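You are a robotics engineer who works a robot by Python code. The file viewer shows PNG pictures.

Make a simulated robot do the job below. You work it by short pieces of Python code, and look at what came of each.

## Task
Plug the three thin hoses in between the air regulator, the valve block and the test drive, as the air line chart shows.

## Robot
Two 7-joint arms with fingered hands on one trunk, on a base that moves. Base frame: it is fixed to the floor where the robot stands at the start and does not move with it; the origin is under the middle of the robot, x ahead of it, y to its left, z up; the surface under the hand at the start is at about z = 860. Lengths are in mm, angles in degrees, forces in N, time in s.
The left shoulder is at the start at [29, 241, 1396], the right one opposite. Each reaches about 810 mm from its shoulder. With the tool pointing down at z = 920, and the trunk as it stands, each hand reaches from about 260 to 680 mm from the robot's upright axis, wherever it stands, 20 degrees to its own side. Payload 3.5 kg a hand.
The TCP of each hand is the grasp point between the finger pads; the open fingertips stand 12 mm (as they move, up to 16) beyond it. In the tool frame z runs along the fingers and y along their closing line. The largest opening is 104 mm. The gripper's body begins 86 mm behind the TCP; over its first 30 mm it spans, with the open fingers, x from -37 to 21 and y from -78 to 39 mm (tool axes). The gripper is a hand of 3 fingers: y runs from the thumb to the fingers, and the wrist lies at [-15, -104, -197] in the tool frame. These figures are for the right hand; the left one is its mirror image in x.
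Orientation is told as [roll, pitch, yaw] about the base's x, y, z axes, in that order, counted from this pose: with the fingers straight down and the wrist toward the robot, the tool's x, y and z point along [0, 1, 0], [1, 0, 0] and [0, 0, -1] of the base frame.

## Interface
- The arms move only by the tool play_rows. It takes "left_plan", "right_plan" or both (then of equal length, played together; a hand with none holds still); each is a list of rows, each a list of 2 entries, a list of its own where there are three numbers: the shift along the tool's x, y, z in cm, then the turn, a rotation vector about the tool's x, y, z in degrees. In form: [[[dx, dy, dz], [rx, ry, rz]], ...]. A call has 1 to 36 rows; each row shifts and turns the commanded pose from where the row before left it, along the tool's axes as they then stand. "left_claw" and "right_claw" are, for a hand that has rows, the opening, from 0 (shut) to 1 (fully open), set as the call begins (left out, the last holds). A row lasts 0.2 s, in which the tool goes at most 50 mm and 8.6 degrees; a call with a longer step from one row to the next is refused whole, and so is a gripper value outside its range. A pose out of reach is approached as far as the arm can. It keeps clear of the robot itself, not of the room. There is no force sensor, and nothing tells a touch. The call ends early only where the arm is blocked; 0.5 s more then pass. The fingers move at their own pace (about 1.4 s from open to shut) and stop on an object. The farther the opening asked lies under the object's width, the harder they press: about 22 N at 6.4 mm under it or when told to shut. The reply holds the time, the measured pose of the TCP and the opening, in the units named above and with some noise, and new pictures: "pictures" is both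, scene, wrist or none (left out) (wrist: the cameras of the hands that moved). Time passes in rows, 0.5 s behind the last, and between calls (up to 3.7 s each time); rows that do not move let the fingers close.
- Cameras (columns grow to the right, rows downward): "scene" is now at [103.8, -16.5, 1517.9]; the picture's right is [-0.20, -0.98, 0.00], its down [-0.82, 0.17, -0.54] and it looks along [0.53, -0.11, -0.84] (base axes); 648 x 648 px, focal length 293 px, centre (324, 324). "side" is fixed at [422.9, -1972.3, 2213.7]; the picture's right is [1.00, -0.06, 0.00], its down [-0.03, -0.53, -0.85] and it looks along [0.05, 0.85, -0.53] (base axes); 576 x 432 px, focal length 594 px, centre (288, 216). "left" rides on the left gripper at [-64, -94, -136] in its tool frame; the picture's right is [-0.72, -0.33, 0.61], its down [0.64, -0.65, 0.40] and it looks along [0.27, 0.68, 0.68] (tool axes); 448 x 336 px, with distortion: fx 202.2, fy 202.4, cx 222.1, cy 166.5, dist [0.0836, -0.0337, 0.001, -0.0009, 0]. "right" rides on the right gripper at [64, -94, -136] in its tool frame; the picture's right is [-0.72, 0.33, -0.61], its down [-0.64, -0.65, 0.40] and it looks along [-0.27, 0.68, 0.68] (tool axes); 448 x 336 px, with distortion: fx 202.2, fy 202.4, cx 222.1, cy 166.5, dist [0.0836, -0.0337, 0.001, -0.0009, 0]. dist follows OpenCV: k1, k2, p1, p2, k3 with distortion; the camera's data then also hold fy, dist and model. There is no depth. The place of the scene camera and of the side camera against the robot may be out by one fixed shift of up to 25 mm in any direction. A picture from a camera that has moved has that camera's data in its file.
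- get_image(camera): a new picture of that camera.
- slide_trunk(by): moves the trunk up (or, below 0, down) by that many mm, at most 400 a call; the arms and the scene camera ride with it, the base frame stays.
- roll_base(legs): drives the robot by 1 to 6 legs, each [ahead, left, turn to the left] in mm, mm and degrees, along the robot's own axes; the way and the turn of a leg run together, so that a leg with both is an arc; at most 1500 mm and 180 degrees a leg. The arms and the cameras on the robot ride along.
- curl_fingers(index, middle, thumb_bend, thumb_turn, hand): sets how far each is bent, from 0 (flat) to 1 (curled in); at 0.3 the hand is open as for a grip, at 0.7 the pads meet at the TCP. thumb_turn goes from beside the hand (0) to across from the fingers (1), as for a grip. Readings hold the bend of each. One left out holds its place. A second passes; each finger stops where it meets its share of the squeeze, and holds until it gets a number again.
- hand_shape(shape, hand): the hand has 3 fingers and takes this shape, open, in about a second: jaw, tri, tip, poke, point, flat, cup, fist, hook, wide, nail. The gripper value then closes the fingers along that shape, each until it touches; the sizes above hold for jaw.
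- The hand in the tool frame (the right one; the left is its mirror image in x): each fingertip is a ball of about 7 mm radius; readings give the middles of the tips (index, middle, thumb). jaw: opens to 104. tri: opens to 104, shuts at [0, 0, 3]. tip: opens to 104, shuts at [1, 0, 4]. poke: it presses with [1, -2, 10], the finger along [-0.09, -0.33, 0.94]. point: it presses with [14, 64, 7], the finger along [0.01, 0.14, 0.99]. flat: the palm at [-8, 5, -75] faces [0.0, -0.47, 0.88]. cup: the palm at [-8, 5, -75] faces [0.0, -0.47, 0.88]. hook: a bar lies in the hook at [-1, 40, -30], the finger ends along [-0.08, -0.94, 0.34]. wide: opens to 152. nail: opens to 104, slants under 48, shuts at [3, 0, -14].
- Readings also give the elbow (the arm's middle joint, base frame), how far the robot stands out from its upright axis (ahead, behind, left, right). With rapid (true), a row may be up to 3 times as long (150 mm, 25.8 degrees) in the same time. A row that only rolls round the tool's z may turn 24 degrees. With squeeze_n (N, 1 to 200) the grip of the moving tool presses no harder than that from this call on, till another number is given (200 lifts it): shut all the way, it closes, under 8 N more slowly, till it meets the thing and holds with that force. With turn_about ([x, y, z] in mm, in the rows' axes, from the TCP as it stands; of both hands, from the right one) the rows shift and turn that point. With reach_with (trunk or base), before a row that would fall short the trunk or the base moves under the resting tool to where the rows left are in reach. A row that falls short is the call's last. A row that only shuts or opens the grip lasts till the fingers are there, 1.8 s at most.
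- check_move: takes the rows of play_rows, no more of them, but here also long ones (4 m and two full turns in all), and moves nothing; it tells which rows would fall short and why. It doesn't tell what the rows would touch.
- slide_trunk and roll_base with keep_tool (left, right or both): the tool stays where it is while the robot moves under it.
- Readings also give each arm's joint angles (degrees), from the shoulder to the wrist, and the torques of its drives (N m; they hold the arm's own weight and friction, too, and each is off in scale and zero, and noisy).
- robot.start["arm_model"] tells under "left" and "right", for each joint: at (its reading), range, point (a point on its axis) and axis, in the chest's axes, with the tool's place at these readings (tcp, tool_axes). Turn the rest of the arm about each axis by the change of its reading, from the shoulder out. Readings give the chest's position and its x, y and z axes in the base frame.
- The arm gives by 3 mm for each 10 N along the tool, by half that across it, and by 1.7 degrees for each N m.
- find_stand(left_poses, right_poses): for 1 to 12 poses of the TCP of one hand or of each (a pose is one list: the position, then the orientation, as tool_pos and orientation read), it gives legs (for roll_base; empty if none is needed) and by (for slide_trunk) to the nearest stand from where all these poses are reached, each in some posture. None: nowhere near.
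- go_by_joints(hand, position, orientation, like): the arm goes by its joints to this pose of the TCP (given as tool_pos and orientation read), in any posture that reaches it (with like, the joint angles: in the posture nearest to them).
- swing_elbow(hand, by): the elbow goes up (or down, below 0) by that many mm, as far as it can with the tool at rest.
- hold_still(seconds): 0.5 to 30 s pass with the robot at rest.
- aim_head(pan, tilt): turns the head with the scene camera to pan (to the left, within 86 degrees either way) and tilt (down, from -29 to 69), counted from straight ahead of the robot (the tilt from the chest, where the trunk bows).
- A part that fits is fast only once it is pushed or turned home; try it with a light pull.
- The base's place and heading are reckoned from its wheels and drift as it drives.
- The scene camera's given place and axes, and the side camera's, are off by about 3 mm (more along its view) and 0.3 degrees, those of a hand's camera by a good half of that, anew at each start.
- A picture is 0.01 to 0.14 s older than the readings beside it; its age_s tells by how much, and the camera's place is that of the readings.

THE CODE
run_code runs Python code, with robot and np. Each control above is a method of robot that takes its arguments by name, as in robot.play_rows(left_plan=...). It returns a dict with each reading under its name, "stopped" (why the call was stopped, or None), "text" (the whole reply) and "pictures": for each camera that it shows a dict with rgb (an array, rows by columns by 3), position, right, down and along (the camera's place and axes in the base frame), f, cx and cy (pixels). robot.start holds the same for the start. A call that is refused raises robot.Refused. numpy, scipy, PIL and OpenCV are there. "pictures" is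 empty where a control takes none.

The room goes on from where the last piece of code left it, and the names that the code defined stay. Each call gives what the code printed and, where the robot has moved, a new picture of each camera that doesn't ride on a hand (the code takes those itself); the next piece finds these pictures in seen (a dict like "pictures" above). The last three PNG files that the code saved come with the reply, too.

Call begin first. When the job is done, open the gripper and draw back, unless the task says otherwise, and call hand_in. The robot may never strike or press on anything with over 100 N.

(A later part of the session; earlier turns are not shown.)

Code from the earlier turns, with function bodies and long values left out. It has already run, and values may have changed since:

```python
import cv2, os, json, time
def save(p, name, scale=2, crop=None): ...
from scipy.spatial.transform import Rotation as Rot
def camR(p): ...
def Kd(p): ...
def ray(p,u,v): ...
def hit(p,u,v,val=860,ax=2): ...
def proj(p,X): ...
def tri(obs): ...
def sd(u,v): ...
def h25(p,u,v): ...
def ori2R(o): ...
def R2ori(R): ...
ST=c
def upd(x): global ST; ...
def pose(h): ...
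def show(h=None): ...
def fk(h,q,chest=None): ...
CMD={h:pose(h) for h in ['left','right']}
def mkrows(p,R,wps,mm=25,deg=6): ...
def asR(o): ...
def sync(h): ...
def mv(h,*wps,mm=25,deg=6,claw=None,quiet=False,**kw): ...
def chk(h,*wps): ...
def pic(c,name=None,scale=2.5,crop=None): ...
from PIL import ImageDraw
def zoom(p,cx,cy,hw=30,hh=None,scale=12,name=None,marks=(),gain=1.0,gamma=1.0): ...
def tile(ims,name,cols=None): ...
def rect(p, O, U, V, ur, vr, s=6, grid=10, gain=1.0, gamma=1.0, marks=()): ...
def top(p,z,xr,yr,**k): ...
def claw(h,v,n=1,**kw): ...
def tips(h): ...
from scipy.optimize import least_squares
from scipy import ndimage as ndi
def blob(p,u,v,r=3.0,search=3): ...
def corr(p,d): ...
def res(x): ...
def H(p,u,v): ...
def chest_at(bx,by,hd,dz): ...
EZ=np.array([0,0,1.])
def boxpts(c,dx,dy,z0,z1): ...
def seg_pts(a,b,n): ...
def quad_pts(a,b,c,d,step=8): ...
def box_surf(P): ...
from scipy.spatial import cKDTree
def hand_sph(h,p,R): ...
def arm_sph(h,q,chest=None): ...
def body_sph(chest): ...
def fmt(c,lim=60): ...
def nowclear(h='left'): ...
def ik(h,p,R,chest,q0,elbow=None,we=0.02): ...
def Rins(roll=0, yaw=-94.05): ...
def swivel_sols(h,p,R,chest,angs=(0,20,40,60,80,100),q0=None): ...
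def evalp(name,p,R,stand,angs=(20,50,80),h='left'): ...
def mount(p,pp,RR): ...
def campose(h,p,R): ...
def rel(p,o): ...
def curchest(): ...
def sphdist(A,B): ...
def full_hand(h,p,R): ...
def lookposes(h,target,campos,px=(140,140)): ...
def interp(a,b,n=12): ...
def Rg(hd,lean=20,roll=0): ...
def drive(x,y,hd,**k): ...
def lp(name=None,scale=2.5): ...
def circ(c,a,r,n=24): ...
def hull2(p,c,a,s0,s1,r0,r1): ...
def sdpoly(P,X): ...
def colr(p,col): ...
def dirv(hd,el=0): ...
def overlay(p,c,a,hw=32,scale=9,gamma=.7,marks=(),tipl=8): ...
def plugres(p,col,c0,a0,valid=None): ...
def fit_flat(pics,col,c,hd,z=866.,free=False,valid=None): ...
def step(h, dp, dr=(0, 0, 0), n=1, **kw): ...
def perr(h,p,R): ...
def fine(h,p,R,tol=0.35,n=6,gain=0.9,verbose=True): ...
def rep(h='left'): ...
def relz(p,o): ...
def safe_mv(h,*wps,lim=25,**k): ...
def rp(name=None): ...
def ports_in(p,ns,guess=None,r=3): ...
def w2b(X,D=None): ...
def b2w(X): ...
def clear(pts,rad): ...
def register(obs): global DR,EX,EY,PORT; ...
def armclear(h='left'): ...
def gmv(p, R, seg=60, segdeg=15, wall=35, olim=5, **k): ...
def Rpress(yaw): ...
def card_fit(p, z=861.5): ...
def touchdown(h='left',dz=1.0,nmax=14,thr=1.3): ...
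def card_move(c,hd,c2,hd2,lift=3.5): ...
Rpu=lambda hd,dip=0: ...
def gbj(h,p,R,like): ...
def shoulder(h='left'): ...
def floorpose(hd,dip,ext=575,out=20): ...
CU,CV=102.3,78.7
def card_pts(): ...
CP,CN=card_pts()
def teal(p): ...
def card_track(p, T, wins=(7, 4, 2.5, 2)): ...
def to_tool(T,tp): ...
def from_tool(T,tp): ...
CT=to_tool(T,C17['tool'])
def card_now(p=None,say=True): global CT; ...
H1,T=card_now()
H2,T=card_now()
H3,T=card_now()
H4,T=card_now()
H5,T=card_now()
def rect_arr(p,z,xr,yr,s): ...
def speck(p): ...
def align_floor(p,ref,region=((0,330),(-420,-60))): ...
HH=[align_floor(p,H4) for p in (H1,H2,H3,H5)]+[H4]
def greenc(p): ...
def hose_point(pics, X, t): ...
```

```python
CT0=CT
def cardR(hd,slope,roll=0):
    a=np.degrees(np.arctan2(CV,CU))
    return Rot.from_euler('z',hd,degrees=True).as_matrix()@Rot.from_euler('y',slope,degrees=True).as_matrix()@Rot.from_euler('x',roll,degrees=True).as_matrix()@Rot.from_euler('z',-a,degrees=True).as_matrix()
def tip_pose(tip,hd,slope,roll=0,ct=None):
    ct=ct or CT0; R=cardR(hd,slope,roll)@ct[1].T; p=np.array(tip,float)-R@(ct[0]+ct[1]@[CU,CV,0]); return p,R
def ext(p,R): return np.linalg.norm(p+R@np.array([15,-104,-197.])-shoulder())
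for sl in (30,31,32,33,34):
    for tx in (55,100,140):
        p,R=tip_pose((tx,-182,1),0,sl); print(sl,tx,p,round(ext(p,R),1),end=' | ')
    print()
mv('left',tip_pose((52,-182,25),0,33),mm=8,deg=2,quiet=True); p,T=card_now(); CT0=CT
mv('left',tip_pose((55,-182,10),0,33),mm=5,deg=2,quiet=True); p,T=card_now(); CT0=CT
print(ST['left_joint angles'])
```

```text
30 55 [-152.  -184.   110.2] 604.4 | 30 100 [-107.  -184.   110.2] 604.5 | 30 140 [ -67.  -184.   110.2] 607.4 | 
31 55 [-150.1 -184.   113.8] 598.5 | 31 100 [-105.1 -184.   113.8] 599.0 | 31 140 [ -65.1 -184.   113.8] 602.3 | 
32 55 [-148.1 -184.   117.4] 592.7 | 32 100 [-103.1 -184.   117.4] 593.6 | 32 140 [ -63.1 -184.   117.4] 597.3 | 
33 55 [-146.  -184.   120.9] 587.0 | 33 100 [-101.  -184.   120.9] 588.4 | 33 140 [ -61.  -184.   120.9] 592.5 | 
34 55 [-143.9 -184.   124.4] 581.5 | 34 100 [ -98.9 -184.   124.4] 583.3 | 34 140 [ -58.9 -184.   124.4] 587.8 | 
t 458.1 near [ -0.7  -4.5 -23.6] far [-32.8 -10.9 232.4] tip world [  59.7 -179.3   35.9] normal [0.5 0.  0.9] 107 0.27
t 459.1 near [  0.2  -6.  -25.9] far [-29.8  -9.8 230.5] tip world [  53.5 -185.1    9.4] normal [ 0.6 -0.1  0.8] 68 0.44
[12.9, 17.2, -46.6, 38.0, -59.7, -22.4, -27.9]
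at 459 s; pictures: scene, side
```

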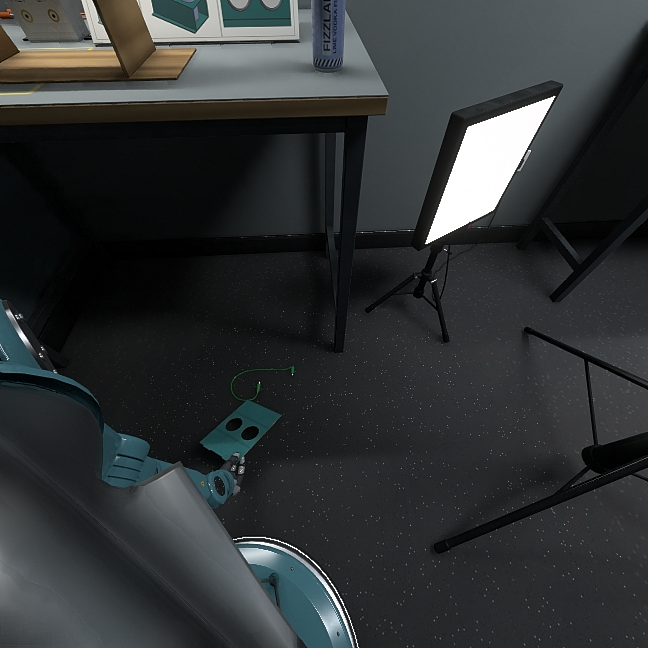

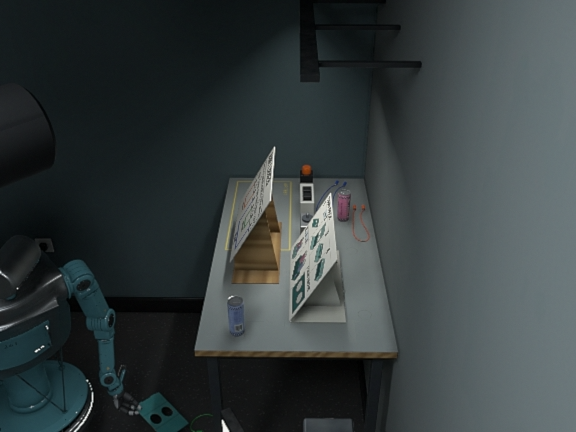

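```python
def card_now(p=None,say=True):
    global CT
    p=p or lp(); best=None
    for dr in (0,3,-3,7,-7):
        Rr=Rot.from_euler('x',dr,degrees=True).as_matrix(); c0=(Rr@CT[0],Rr@CT[1])
        T,n_,r_=card_track(p,from_tool(c0,p['tool']),(9,7,4,2.5,2))
        if best is None or n_-50*r_>best[1]-50*best[2]: best=(T,n_,r_)
        if n_>=95 and r_<.32: break
    T,n_,r_=best; CT=to_tool(T,p['tool'])
    near=CT[0]+CT[1]@[-CU,-CV,0]; far=CT[0]+CT[1]@[CU,CV,0]
    if say: print('t',ST['clock'],'near',near,'far',far,'TIP',T[0]+T[1]@[CU,CV,0],'slope %.1f'%np.degrees(np.arccos(T[1][2,2])),'ny %.2f'%T[1][1,2],n_,round(r_,2),'ext %.0f'%ext(*pose('left')))
    return p,T
upd(robot.hold_still(seconds=1)); p,T=card_now()
def dipby(deg):
    # turn the hand about its wrist so that the card's tip goes down
    p,R=CMD['left']; w=p+R@np.array([15,-104,-197.]); R1=R@Rot.from_euler('x',-deg,degrees=True).as_matrix(); return w-R1@np.array([15,-104,-197.]),R1
for i in range(4):
    p1,R1=dipby(0.7); tipd=(p1+R1@[-30,-10,231])-(CMD['left'][0]+CMD['left'][1]@[-30,-10,231]); p1=p1-[tipd[0],tipd[1],0]
    mv('left',(p1,R1),quiet=True); p,T=card_now()
zoom(p,335,225,60,45,scale=10,gamma=.7,name='t.png');
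```

```text
t 460.1 near [  2.4  -3.2 -21.9] far [-28.5 -37.  232.1] TIP [  69.8 -185.6   31.1] slope 26.7 ny 0.03 107 0.24 ext 569
t 460.6 near [  0.    1.1 -21.1] far [-30.8 -35.9 232.5] TIP [  71.  -185.2   29. ] slope 26.6 ny 0.04 107 0.24 ext 567
t 461.1 near [ -0.7  -0.2 -20.7] far [-28.6 -41.7 232.6] TIP [  72.7 -185.7   29.3] slope 26.6 ny 0.04 107 0.26 ext 566
t 461.6 near [  0.7   1.9 -22.2] far [-26.8 -43.5 230.4] TIP [  73.6 -187.6   28.2] slope 26.1 ny 0.04 107 0.26 ext 568
t 462.1 near [  0.9   2.  -23.2] far [-26.7 -48.6 228.4] TIP [  75.1 -187.7   28.3] slope 25.9 ny 0.05 108 0.25 ext 569
at 462 s; pictures: scene, side, t.png
```

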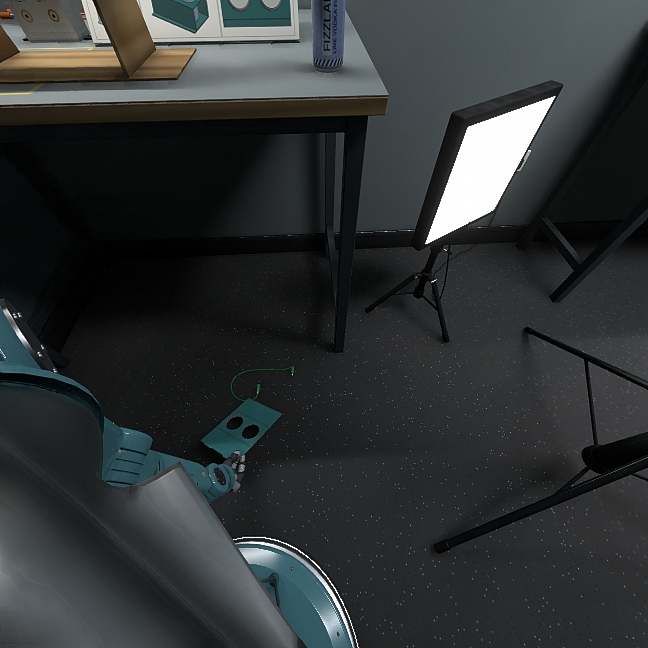

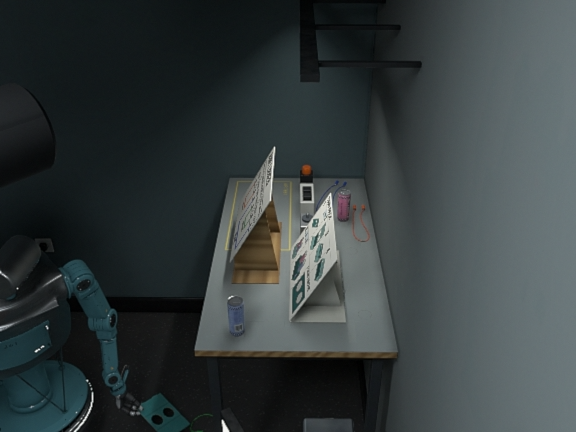

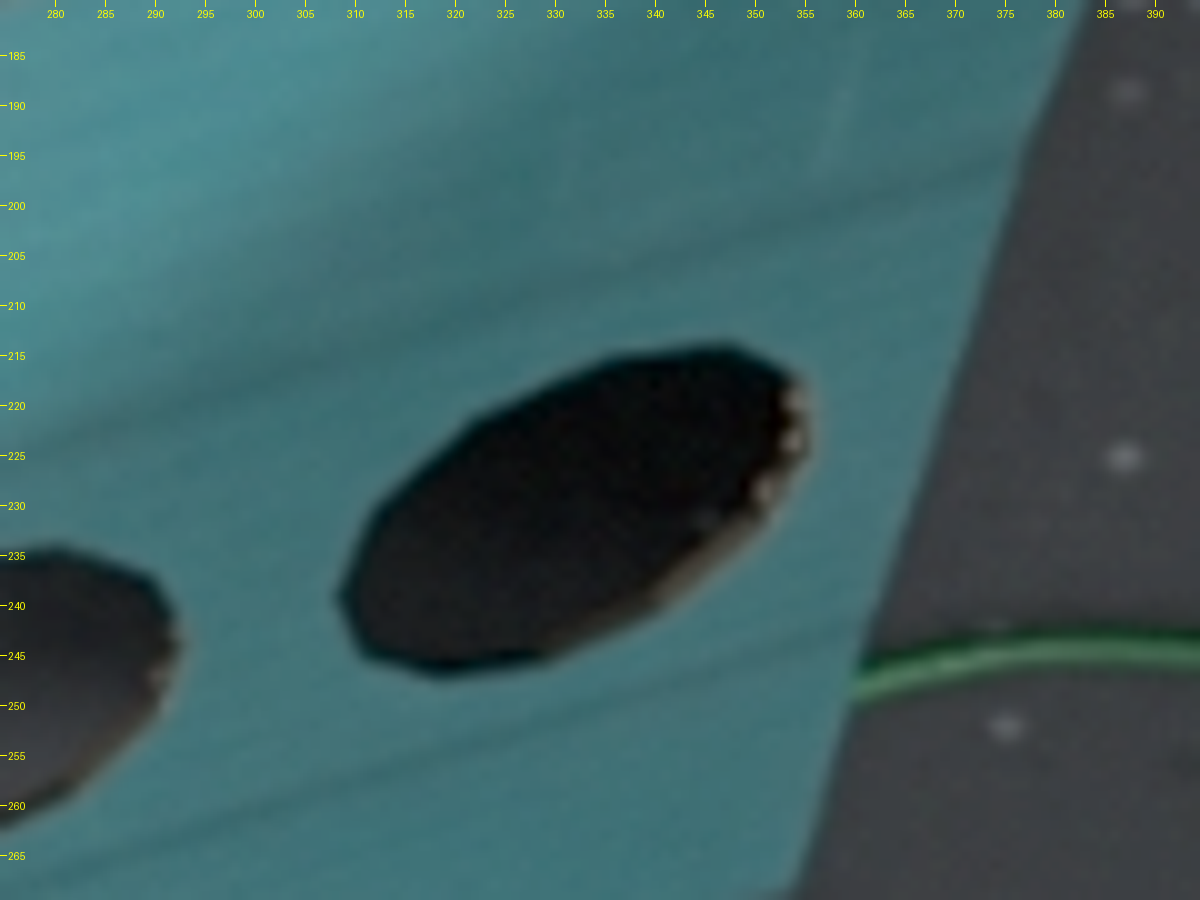

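```python
H6=p; zoom(H6,310,230,138,105,scale=4,gamma=.55,name='l1.png',marks=proj(p,T[0]+CP@T[1].T))
s_=pic('scene'); zoom(s_,255,410,65,55,scale=8,gamma=.6,name='a.png')
sd_=pic('side'); zoom(sd_,165,405,60,27,scale=10,gamma=.6,name='side.png'); tips('left'); print(ST['left_joint torques'])
```

```text
left jaw 0.0 [0.7, 0.71, 0.7, 1.0] [[-6.1, 3.4, 4.1], [11.3, 4.8, 4.0], [-0.1, -7.4, 3.2]]
[-1.24, 2.81, -0.71, 0.24, 0.13, -0.08, -0.06]
at 462 s; pictures: l1.png, a.png, side.png
```

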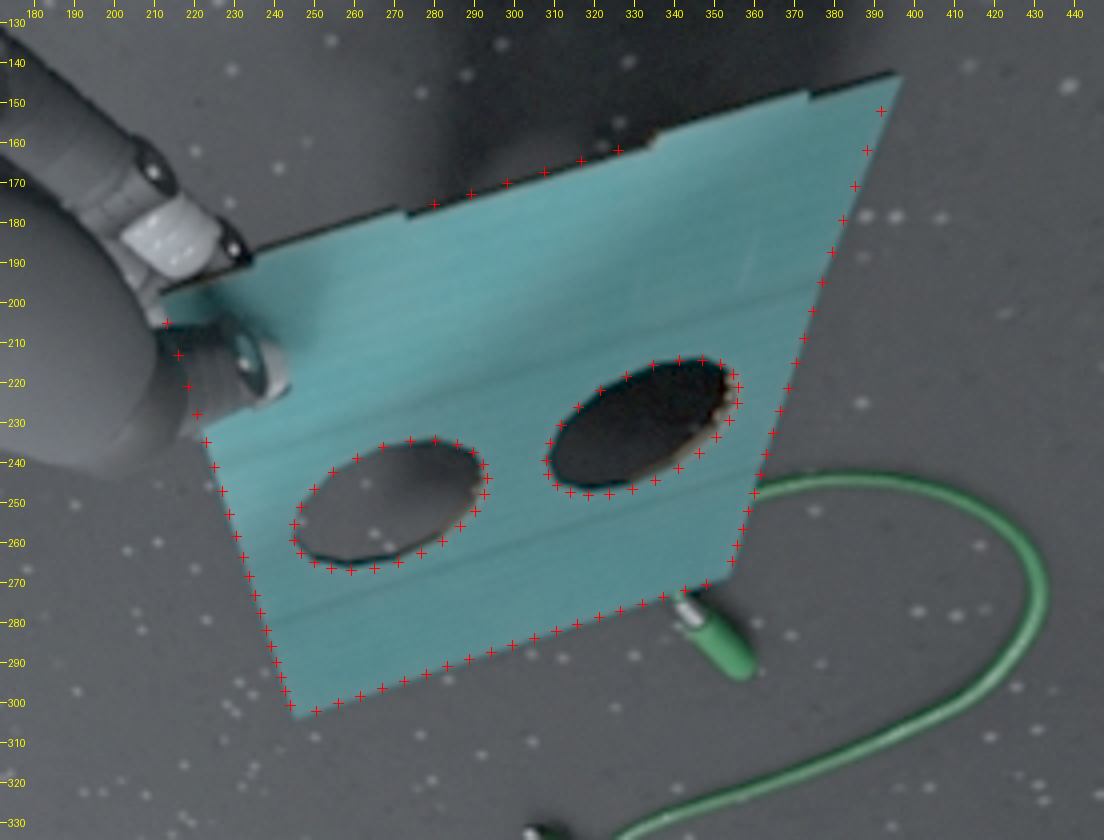

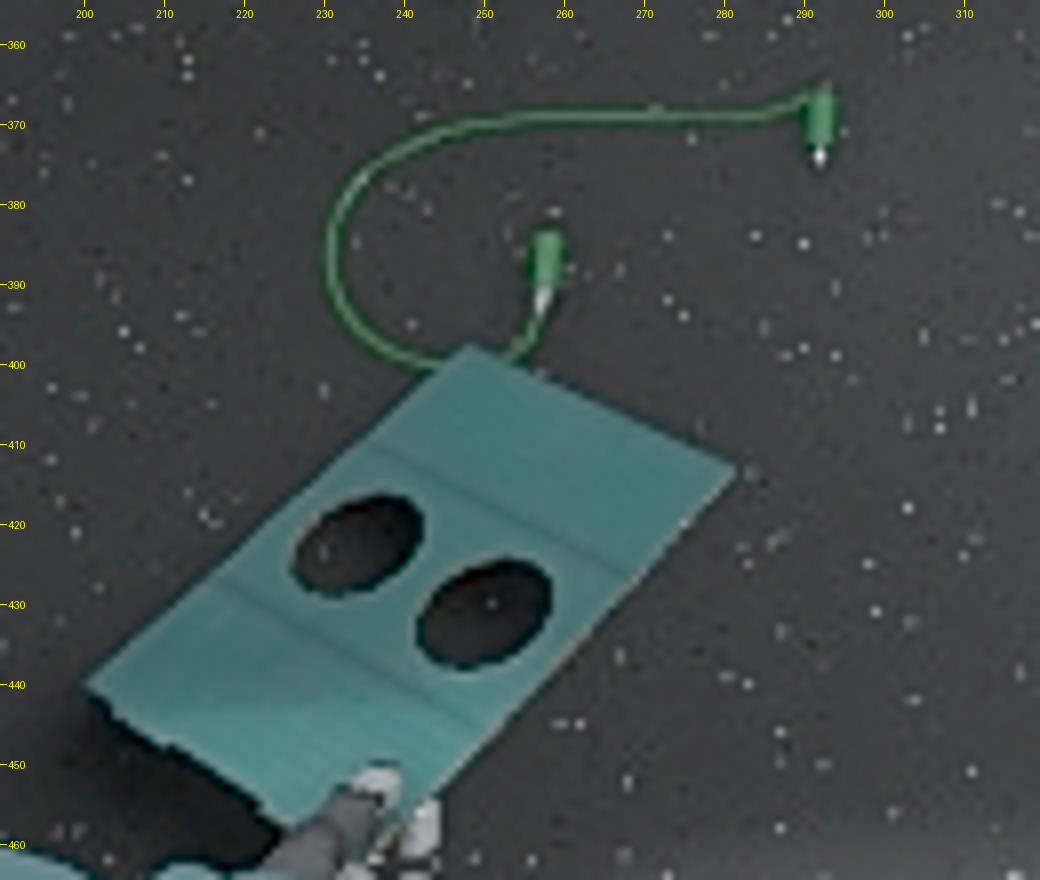

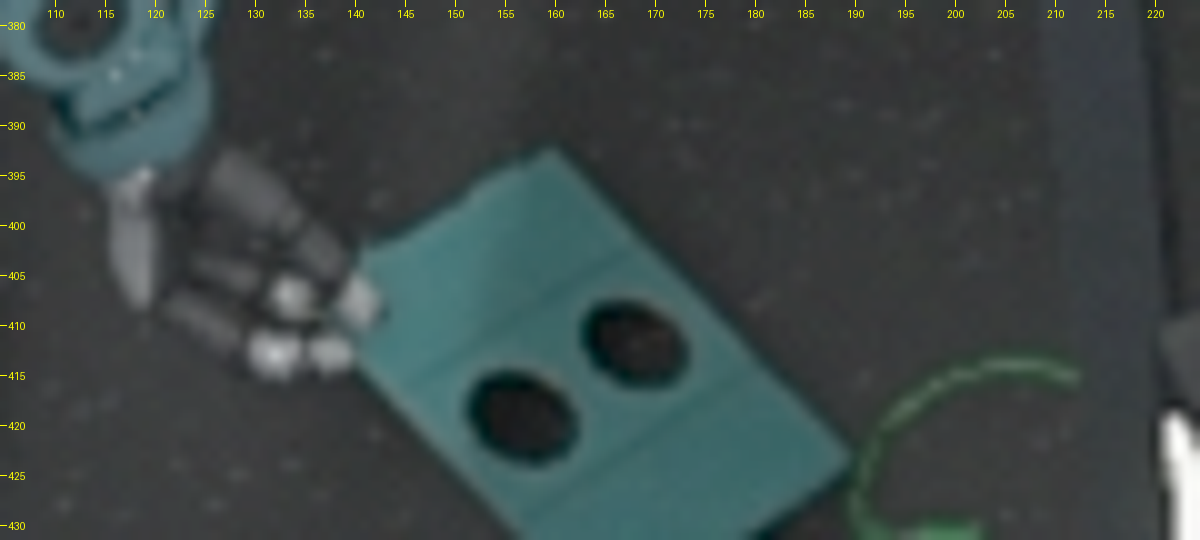

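```python
mv('left',((-160,-200,175),Rpu(-8,30)),((-130,-220,330),Rpu(-8,5)),mm=10,deg=2,quiet=True); p,T=card_now()
claw('right',0.1)
cands=[]
for cp in [(-130,-520,300),(-200,-500,310),(-100,-560,290)]:
    for pp,RR in lookposes('right',T[0],np.array(cp,float),(130,150)):
        q,e,el=ik('right',pp,RR,curchest(),np.array(ST['right_joint angles']))
        hh=sphdist(full_hand('left',*pose('left')),full_hand('right',pp,RR))
        if e<1 and hh>60 and pp[2]>150: cands.append((np.abs(q-ST['right_joint angles']).max(),pp,RR,q,hh))
cands.sort(key=lambda c:c[0])
for c in cands[:6]: print(round(c[0]),c[1],R2ori(c[2]),c[3].round(),round(c[4]))
```

```text
t 467.0 near [  1.9  -4.4 -23.5] far [-30.5 -18.7 232.2] TIP [ 104.4 -221.2  328.1] slope 2.0 ny -0.02 107 0.24 ext 451
at 470 s; pictures: scene, side
```

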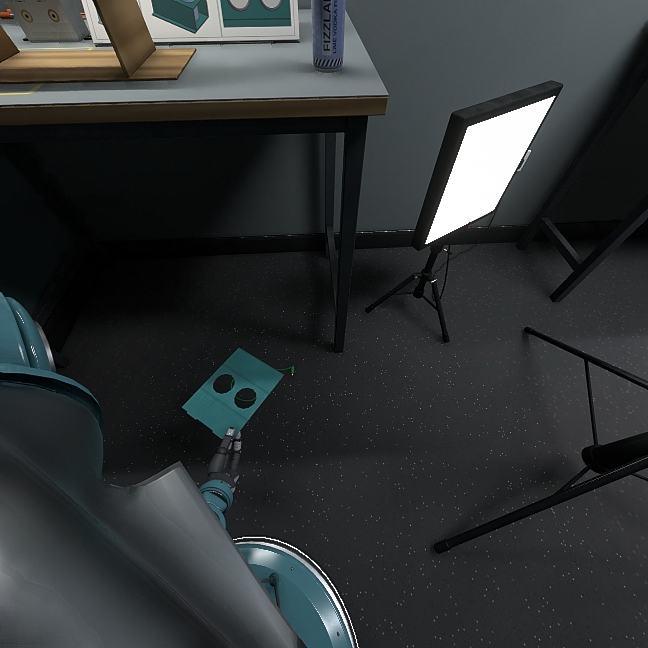

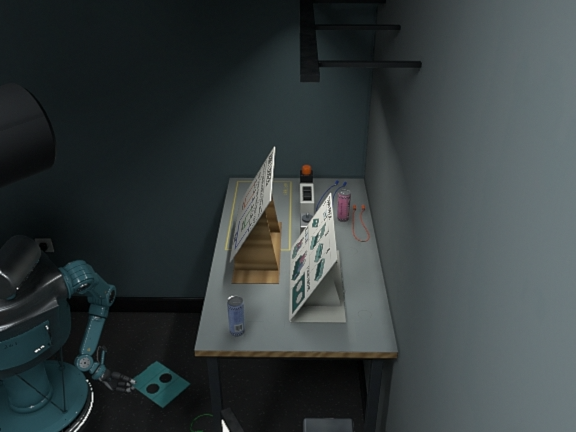

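```python
mv('left',((-60,-230,520),Rpu(-8,0)),mm=15,deg=2,quiet=True); p,T=card_now(); show('left')
cands=[]
for cp in [(-200,-640,480),(-300,-620,470),(-350,-680,480)]:
    for px in [(130,150),(150,60),(100,240)]:
      for pp,RR in lookposes('right',T[0],np.array(cp,float),px)[::2]:
        if pp[2]<300: continue
        q,e,el=ik('right',pp,RR,curchest(),np.array(ST['right_joint angles']))
        hh=sphdist(full_hand('left',*pose('left')),full_hand('right',pp,RR))
        if e<1 and hh>60: cands.append((np.abs(q-ST['right_joint angles']).max(),pp,RR,q,hh))
cands.sort(key=lambda c:c[0])
for c in cands[:6]: print(round(c[0]),c[1],R2ori(c[2]),c[3].round(),round(c[4]))
```

```text
t 472.8 near [  2.1  -4.4 -22.7] far [-30.1 -11.7 233.3] TIP [ 174.4 -231.6  533.8] slope 2.1 ny -0.01 107 0.24 ext 273
left [-60.8, -228.5, 520.8] [-179.5, 89.7, -7.6] w 0.0 q [-19.4, 49.4, -35.0, 135.8, -52.3, -87.4, -69.2] elb [-175.2, 25.1, 740.6]
 base [-560.9, -223.4, -51.0] chest [-456.2, -357.6, 906.0] [0.5554, -0.684, -0.4729] out [446.0, 240.0, 532.0, 537.0] t 472.8
64 [-289.  -520.9  430.7] [-169.4   73.4   56.1] [ 18.  -2.  -7.  80.  67. -84.  75.] 283
68 [-254.8 -455.5  518.4] [-144.1   41.2   83.9] [ 19.  -7. -15.  76.  86. -92.  96.] 184
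70 [-237.8 -459.7  426.2] [-168.7   71.5   56.6] [ 19.  -6. -17.  74.  67. -73.  75.] 219
72 [-304.6 -514.   523. ] [-143.2   42.9   84.7] [  19.   -4.   -4.   82.   85. -103.   99.] 244
72 [-328.6 -531.3  574.3] [-160.9   25.3   75.5] [  22.   -6.   -0.   72.  101. -115.   93.] 248
76 [-306.1 -508.1  481.4] [174.   53.   49.5] [  23.   -6.   -1.   68.   78. -101.   59.] 255
at 473 s; pictures: scene, side
```

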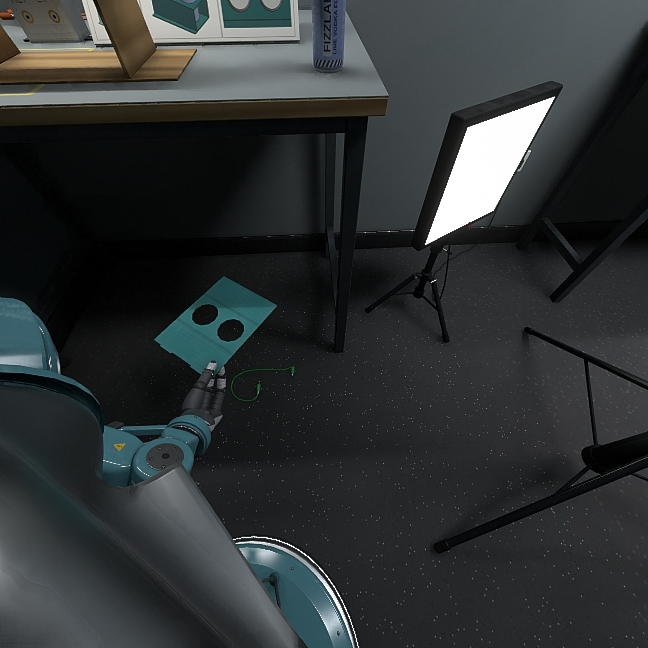

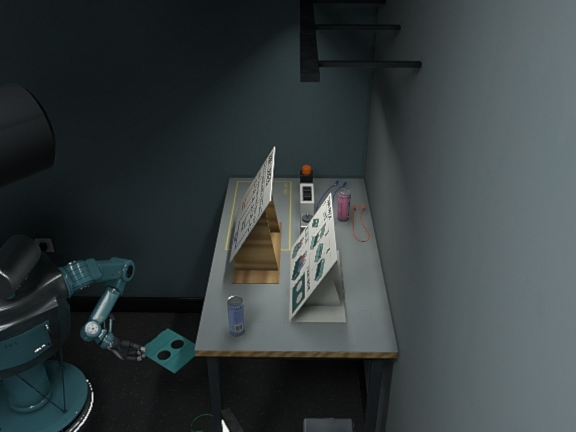

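```python
pp,RR=cands[0][1],cands[0][2]
chk('right',(pp,RR)); safe_mv('right',(pp,RR))
U1=pic('right'); zoom(U1,130,150,110,90,scale=5,gamma=.5,name='r1.png')
```

```text
every row is in reach
right fingertips at the last pose, as now bent (base frame): [[-282.0, -516.0, 421.0], [-294.0, -504.0, 422.0], [-290.0, -518.0, 445.0]]
path: other arm 283 {}
err [-2.4  3.8  1.5] [ 0.1 -0.3  0.2]
right [-291.4, -517.1, 432.2] [-169.9, 73.1, 55.8] w 8.9 q [20.7, 9.7, -22.0, 80.9, 80.9, -71.6, 78.3] elb [-672.6, -539.0, 597.3]
 base [-560.9, -223.4, -51.0] chest [-456.1, -357.9, 905.5] [0.5552, -0.6837, -0.4736] out [505.0, 240.0, 532.0, 346.0] t 477.4
at 477 s; pictures: scene, side, r1.png
```

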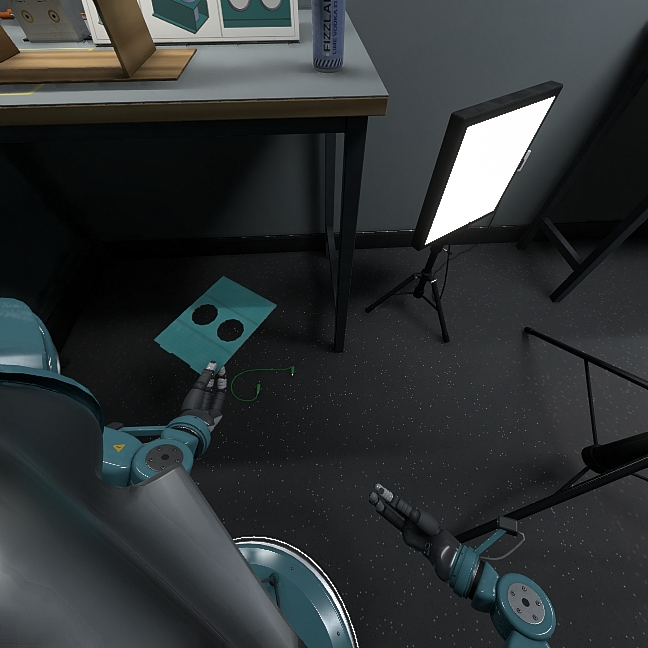

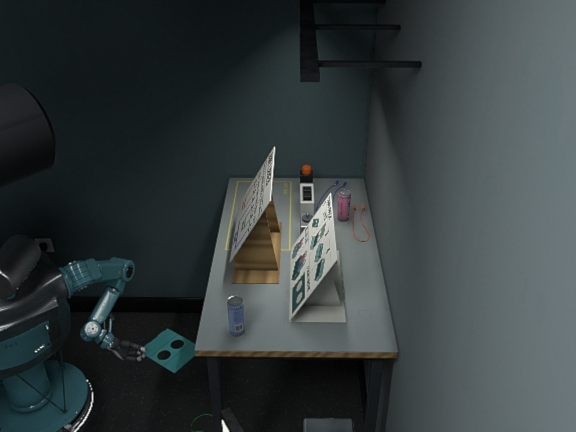

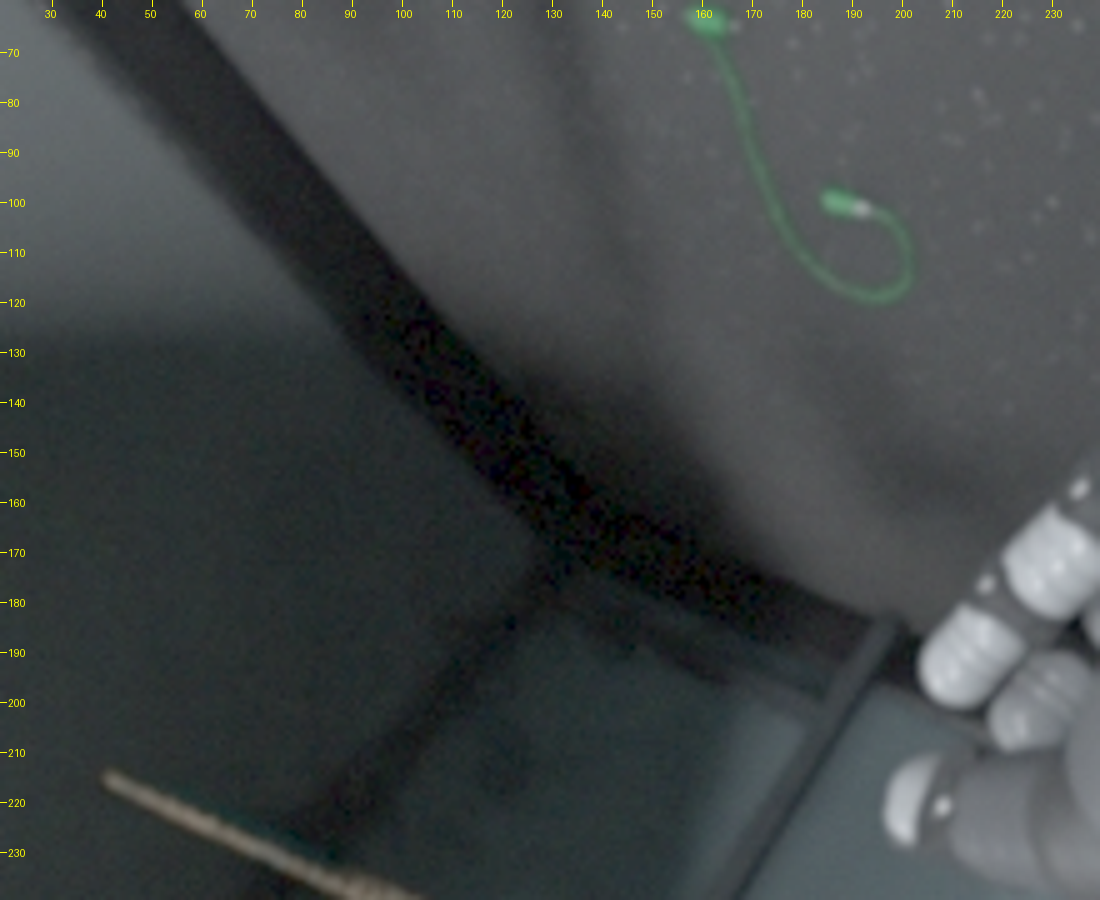

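```python
p,T=card_now()
cs=[T[0]+T[1]@[a*CU,b*CV,0] for a in(-1,1) for b in(-1,1)]
zoom(U1,90,245,90,55,scale=7,gamma=.5,name='r1.png',marks=proj(U1,cs)); print(proj(U1,cs))
```

```text
t 477.4 near [  1.8  -4.  -23.5] far [-30.4 -11.3 232.5] TIP [ 173.3 -231.   534.1] slope 2.2 ny -0.01 107 0.24 ext 273
[[136.4 263.1]
 [132.1 256.3]
 [ 39.  215.3]
 [ 59.  220. ]]
at 477 s; pictures: r1.png
```

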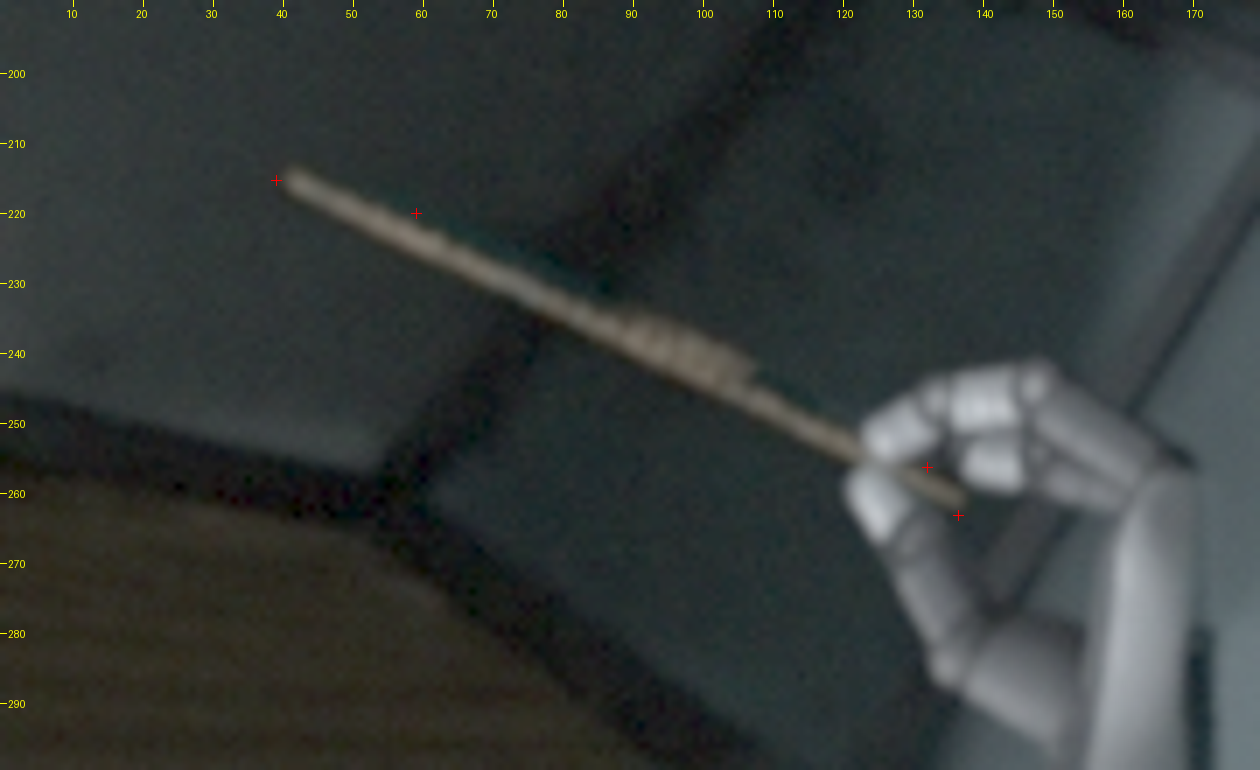

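```python
def wfromT(T,v,floor=0.,t=3.):
    z0=(T[0]+T[1]@[CU,v,-t])[2]; return (floor-z0)/T[1][2,0]
CTs=CT; p_,T6=card_now(H6); CT=CTs; print('w',wfromT(T6,CV),wfromT(T6,-CV))
safe_mv('right',((-480,-640,480),(0,10,-30)),quiet=True)
CT0=CT
def corner_pose(tip,hd,slope,roll=0,w=85,ct=None):
    # the long card's far left corner at tip; hd, slope are those of the line from the grip to it
    ct=ct or CT0; a=np.degrees(np.arctan2(CV+63,CU+w+82))
    Rc=Rot.from_euler('z',hd,degrees=True).as_matrix()@Rot.from_euler('y',slope,degrees=True).as_matrix()@Rot.from_euler('x',roll,degrees=True).as_matrix()@Rot.from_euler('z',-a,degrees=True).as_matrix()
    R=Rc@ct[1].T; return np.array(tip,float)-R@(ct[0]+ct[1]@[CU+w,CV,-3]),R
for sl in (25,26,27,28,30):
    p,R=corner_pose((110,10,0),40,sl); print(sl,p,round(ext(p,R)),end=' | ')
mv('left',((-110,-200,330),Rpu(10,5)),corner_pose((110,10,40),40,27),mm=12,deg=2,quiet=True); p,T=card_now(); CT0=CT
LOG=[]
for z in (25,15,8,0,-6,-12):
    mv('left',corner_pose((110,10,z),40,29),mm=6,deg=2,quiet=True); upd(robot.hold_still(seconds=0.5)); p,T=card_now(); LOG.append(T); print('    w %.1f %.1f'%(wfromT(T,CV),wfromT(T,-CV)))
```

```text
t 477.4 near [  1.    1.9 -23.2] far [-26.8 -48.7 228.4] TIP [  75.1 -187.7   28.3] slope 25.9 ny 0.05 108 0.26 ext 273
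w 82.33045359905911 237.38480313538895
path: other arm 283 {}
25 [-102.1 -170.1  127.9] 594 | 26 [-100.4 -168.7  132.8] 587 | 27 [ -98.6 -167.1  137.6] 580 | 28 [ -96.7 -165.6  142.3] 574 | 30 [ -92.8 -162.3  151.7] 562 | t 491.0 near [  0.9  -4.2 -21.8] far [-29.8 -11.7 234.4] TIP [37.5 -2.4 76.8] slope 27.0 ny 0.28 107 0.13 ext 542
t 492.2 near [  2.2  -4.5 -22.6] far [-28.8 -11.6 233.6] TIP [37.2 -2.7 65.9] slope 28.7 ny 0.31 107 0.02 ext 543
    w 149.4 233.9
t 493.4 near [  4.2  -5.2 -22.8] far [-30.5 -10.7 232.9] TIP [33.6 -1.3 56.4] slope 29.4 ny 0.30 107 0.23 ext 552
    w 121.0 194.2
t 494.6 near [  2.   -5.3 -21.5] far [-31.3 -10.2 234.5] TIP [34.8 -0.1 47.1] slope 29.4 ny 0.31 107 0.23 ext 560
    w 100.7 177.1
t 496.0 near [  2.   -4.8 -21.6] far [-33.2 -10.1 234. ] TIP [34.2 -0.5 39.4] slope 29.2 ny 0.30 107 0.21 ext 568
    w 84.0 160.6
t 497.0 near [  4.7  -4.9 -23.8] far [-29.7 -15.5 231.8] TIP [37.2 -0.2 38.9] slope 28.0 ny 0.29 107 0.23 ext 574
    w 85.7 162.0
t 498.5 near [  2.   -3.  -20.7] far [-31.2 -20.7 234.7] TIP [38.6  2.1 35.5] slope 26.6 ny 0.28 107 0.24 ext 579
    w 81.8 160.4
at 499 s; pictures: scene, side
```

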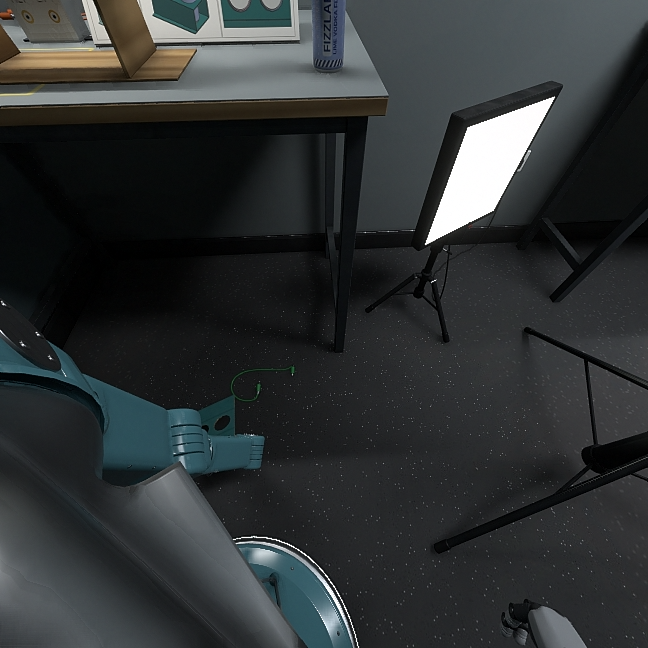

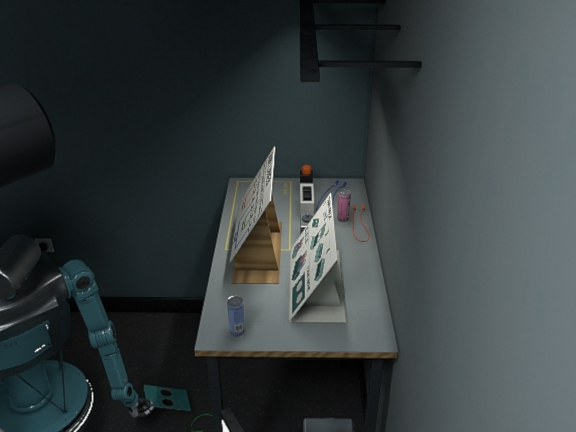

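```python
WX=83.
def corner_pose(tip,hd,slope,roll=0,w=None,ct=None):
    w=w or WX; ct=ct or CT0; a=np.degrees(np.arctan2(CV+63,CU+w+82))
    Rc=Rot.from_euler('z',hd,degrees=True).as_matrix()@Rot.from_euler('y',slope,degrees=True).as_matrix()@Rot.from_euler('x',roll,degrees=True).as_matrix()@Rot.from_euler('z',-a,degrees=True).as_matrix()
    R=Rc@ct[1].T; return np.array(tip,float)-R@(ct[0]+ct[1]@[CU+w,CV,-3]),R
def corner(T): return T[0]+T[1]@[CU+WX,CV,-3]
mv('left',corner_pose((110,10,60),40,22),corner_pose((110,-120,90),10,18),mm=10,deg=2,quiet=True); p,T=card_now()
d=Rot.from_euler('z',51,degrees=True).apply([-60,30,0])
upd(robot.roll_base(legs=[[float(d[0]),float(d[1]),0]],keep_tool='left')); sync('left'); sync('right'); show(); print(shoulder())
HH=[]
for tip,hd in [((120,-100,90),10),((200,-290,110),-5),((60,-300,70),-10),((20,-130,50),5)]:
    mv('left',corner_pose(tip,hd,20),mm=10,deg=2,quiet=True); upd(robot.hold_still(seconds=0.5)); p,T=card_now(); HH.append(p)
CT0=CT
HH=[align_floor(p,HH[2]) for p in HH]
tile([top(p,3,(40,230),(-370,-90),s=3,grid=20,gamma=.6) for p in HH],'t.png',2)
```

```text
t 503.0 near [  2.2  -4.9 -21. ] far [-22.1  -0.9 235.9] TIP [  34.9 -102.4  105.5] slope 20.0 ny 0.13 107 0.22 ext 555
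left [-179.1, -172.7, 182.2] [4.7, 70.9, -161.9] w 0.0 q [12.8, 12.7, -39.6, 48.3, -47.3, -48.3, -35.4] elb [-317.6, -111.7, 602.1]
right [-544.1, -608.2, 479.2] [0.5, 10.2, -29.4] w 8.9 q [20.0, 57.3, -45.0, 142.6, 10.5, -70.8, 46.2] elb [-885.2, -636.0, 714.5]
 base [-625.8, -196.1, -51.1] chest [-517.8, -325.6, 907.3] [0.5563, -0.6833, -0.4729] out [434.0, 240.0, 378.0, 555.0] t 505.2
[-320.3 -187.3  897.9]
t 506.8 near [  1.   -4.8 -23.4] far [-34.1  -7.2 232.3] TIP [ 42.4 -72.  114.6] slope 21.2 ny 0.06 107 0.22 ext 536
t 510.6 near [  1.6  -6.1 -22.8] far [-34.4  -8.7 232.8] TIP [ 132.3 -242.3  133.8] slope 21.3 ny -0.03 107 0.16 ext 531
t 515.2 near [  1.4  -3.5 -23.1] far [-34.   -5.  232.6] TIP [  -5.  -246.9   91.5] slope 21.5 ny -0.05 107 0.23 ext 561
RESYNC clock: 516.5
left_tool_pos: [-241.4, -216.0, 165.9]
left_orientation: [3.3, 68.3, -177.9]
left_gripper_width: 0.0
left_shape: jaw
left_bend: [0.7, 0.71, 0.7, 1.0]
left_fingertips: [[-7.2, 2.6, 4.2], [10.0, 5.5, 3.9], [-1.4, -8.0, 3.3]]
left_joint angles: [14.5, 6.5, -48.4, 38.9, -57.3, -45.9, -32.3]
left_joint torques: [-1.23, -1.03, -0.77, 1.28, -0.11, -0.39, -0.06]
left_elbow: [-344.3, -139.7, 598.2]
left hand out of reach, approached as far as the arm can: row 5 (row 5: the arm would meet the robot's body; short by 6.0 mm and 1.0 degrees)
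right_tool_pos: [-544.1, -608.2, 479.2]
right_orient
t 517.0 near [  1.6  -4.7 -22.2] far [-34.4  -6.2 233.4] TIP [ -21.6 -187.6   84.8] slope 21.6 ny -0.02 107 0.25 ext 567
align 26 [-0.55 -0.56  0.23  0.04 -0.05  0.08]
align 14 [-0.73  0.03  1.53  0.15 -0.19  0.08]
align 50 [-0.  0.  0.  0.  0.  0.]
align 41 [-0.47 -1.52 -0.04 -0.04 -0.1  -0.07]
at 517 s; pictures: scene, side, t.png
```

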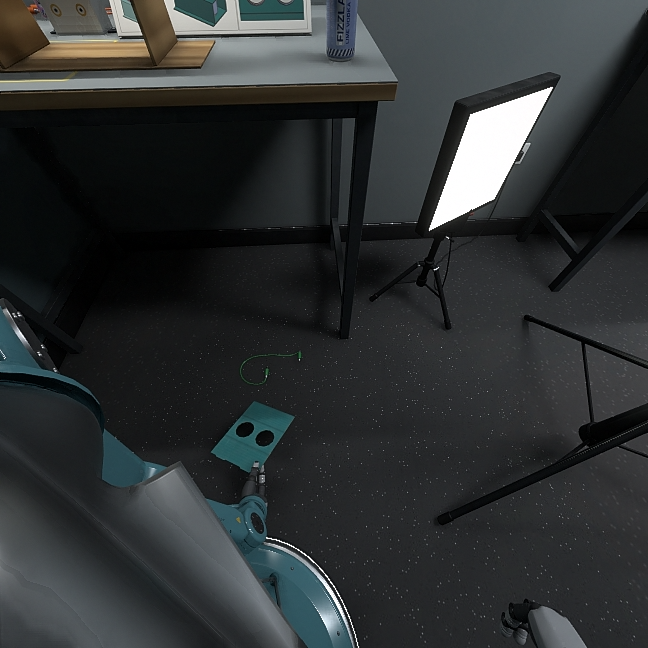

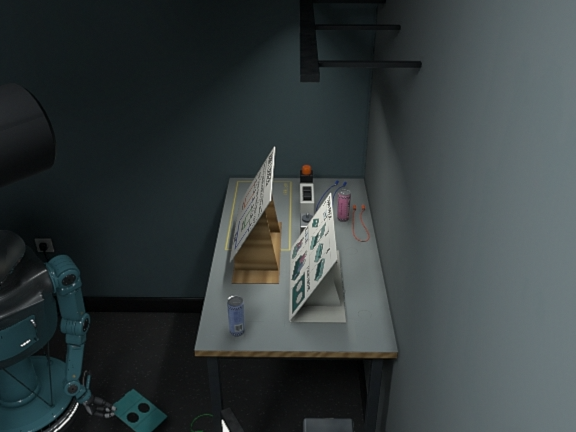

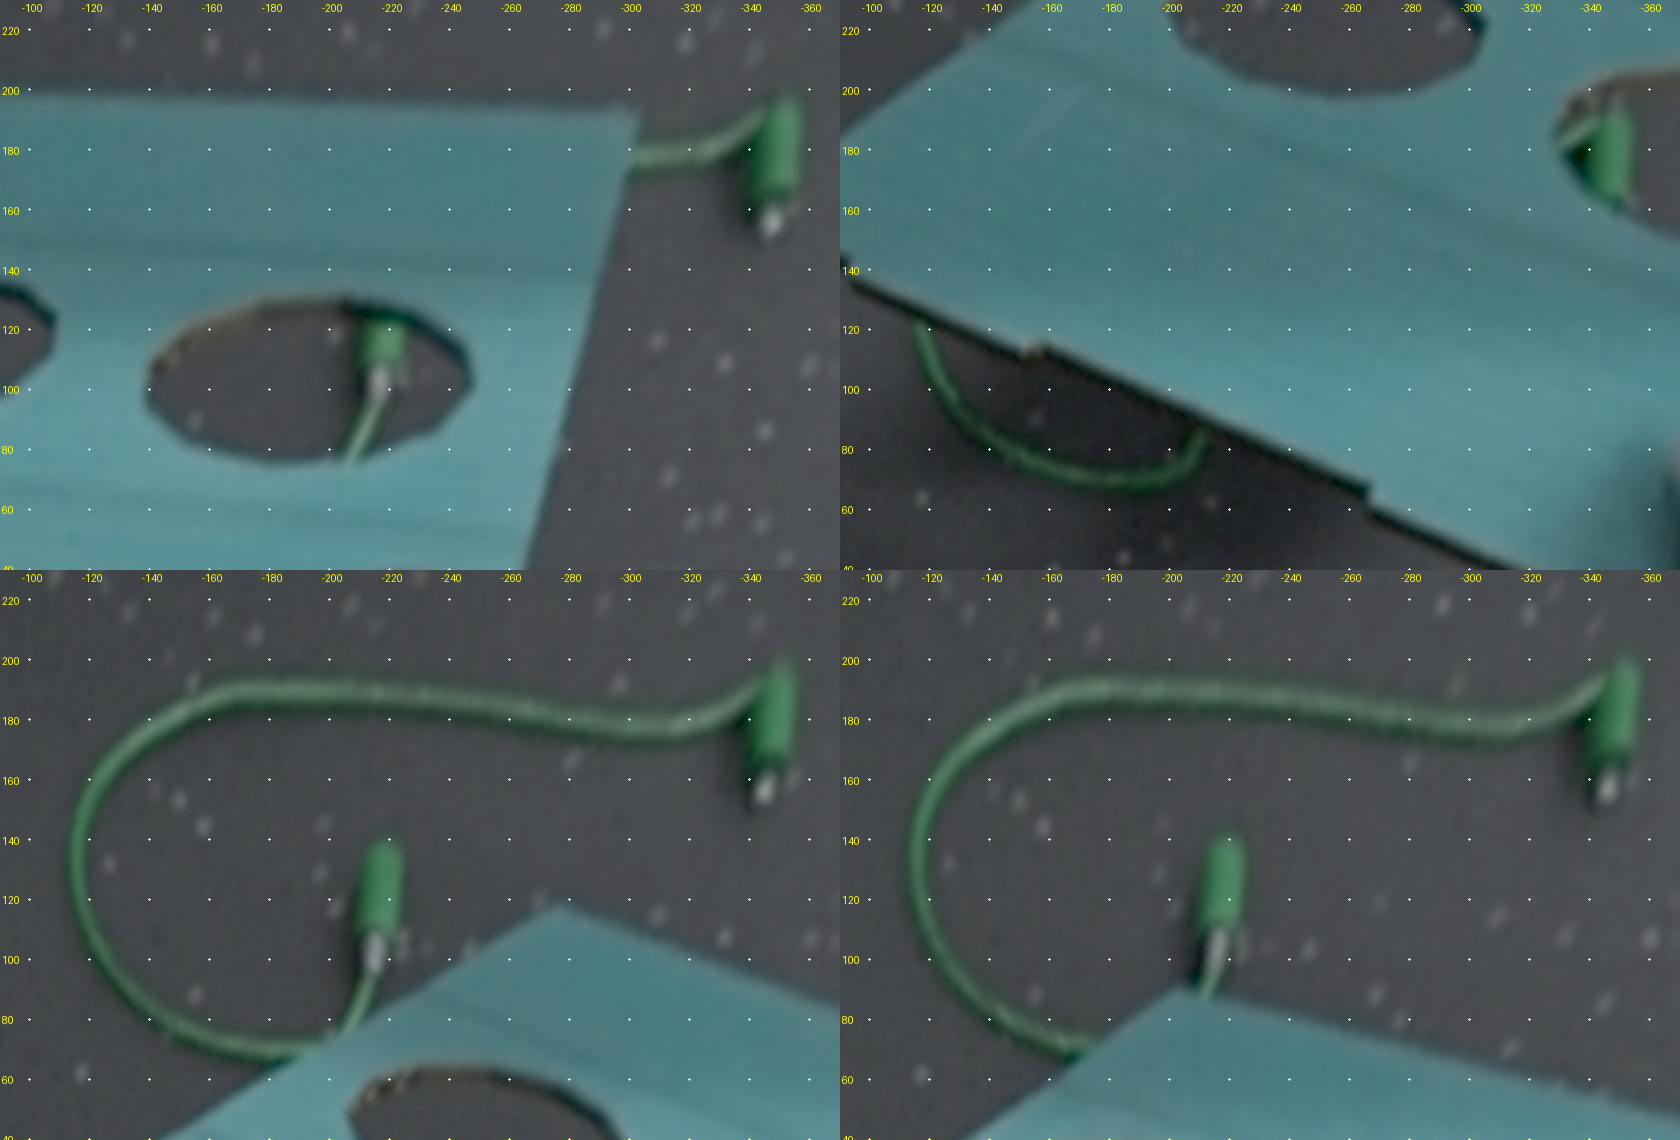

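```python
def cgo(tip,hd,slope,roll=0,mm=5,deg=2,hold=0.4,say=True):
    pr=corner_pose(tip,hd,slope,roll); e=ext(*pr)
    assert e<582.5, e
    mv('left',pr,mm=mm,deg=deg,quiet=True)
    if hold: upd(robot.hold_still(seconds=max(hold,.5)))
    p,T=card_now(say=False); near=CT[0]+CT[1]@[-CU,-CV,0]
    if say: print('corner',corner(T),'edges u %.2f v %.2f'%(-T[1][2,0],-T[1][2,1]),'near',near,'far',CT[0]+CT[1]@[CU,CV,0],'ext %.0f'%e)
    return p,T
def outline(T):
    return [T[0]+T[1]@[u,v,0] for u,v in [(CU,CV),(CU+WX,CV),(CU+WX,-CV),(CU,-CV)]]
def view(p,T,c,hw=55,hh=42,scale=6,gamma=.6):
    m=proj(p,c); im=zoom(p,m[0],m[1],hw,hh,scale=scale,gamma=gamma); x0,y0=int(round(m[0]-hw)),int(round(m[1]-hh))
    O=outline(T); P_=np.concatenate([seg_pts(a,b,10) for a,b in zip(O[:-1],O[1:])])
    ImageDraw.Draw(im).line([tuple((q-[x0,y0]+.5)*scale) for q in proj(p,P_)],fill='red'); return im
cgo((52,-192,25),5,25,-4); CT0=CT
ims=[]
for x,z in [(52,5),(54,-5),(64,-5),(72,-5),(80,-5),(90,-5)]:
    p,T=cgo((x,-192,z),5,28.5,-4); ims.append(view(p,T,(95,-190,3)))
tile(ims,'t.png',3)
```

```text
corner [  52.1 -195.2   26.6] edges u 0.33 v 0.26 near [  2.   -4.5 -22.2] far [-32.   -6.3 233.6] ext 570
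corner [  50.4 -189.     5.6] edges u 0.39 v 0.28 near [  1.3  -4.8 -23. ] far [-33.5  -5.6 232.8] ext 564
corner [  56.9 -189.3    1. ] edges u 0.38 v 0.27 near [  1.6  -4.2 -22. ] far [-32.8 -10.2 233.8] ext 574
corner [  65.1 -188.9    0.9] edges u 0.38 v 0.26 near [  0.9  -4.2 -23.3] far [-33.  -10.6 232.6] ext 574
corner [  73.8 -188.7   -0.1] edges u 0.38 v 0.26 near [  1.3  -3.6 -22. ] far [-32.6 -10.2 233.9] ext 574
corner [  83.6 -189.3    1.4] edges u 0.38 v 0.26 near [  1.7  -5.3 -20.7] far [-32.6 -12.5 235. ] ext 574
corner [  91.3 -188.3    2.1] edges u 0.38 v 0.26 near [  1.6  -5.5 -22.9] far [-33.4 -12.7 232.7] ext 574
at 527 s; pictures: scene, side, t.png
```

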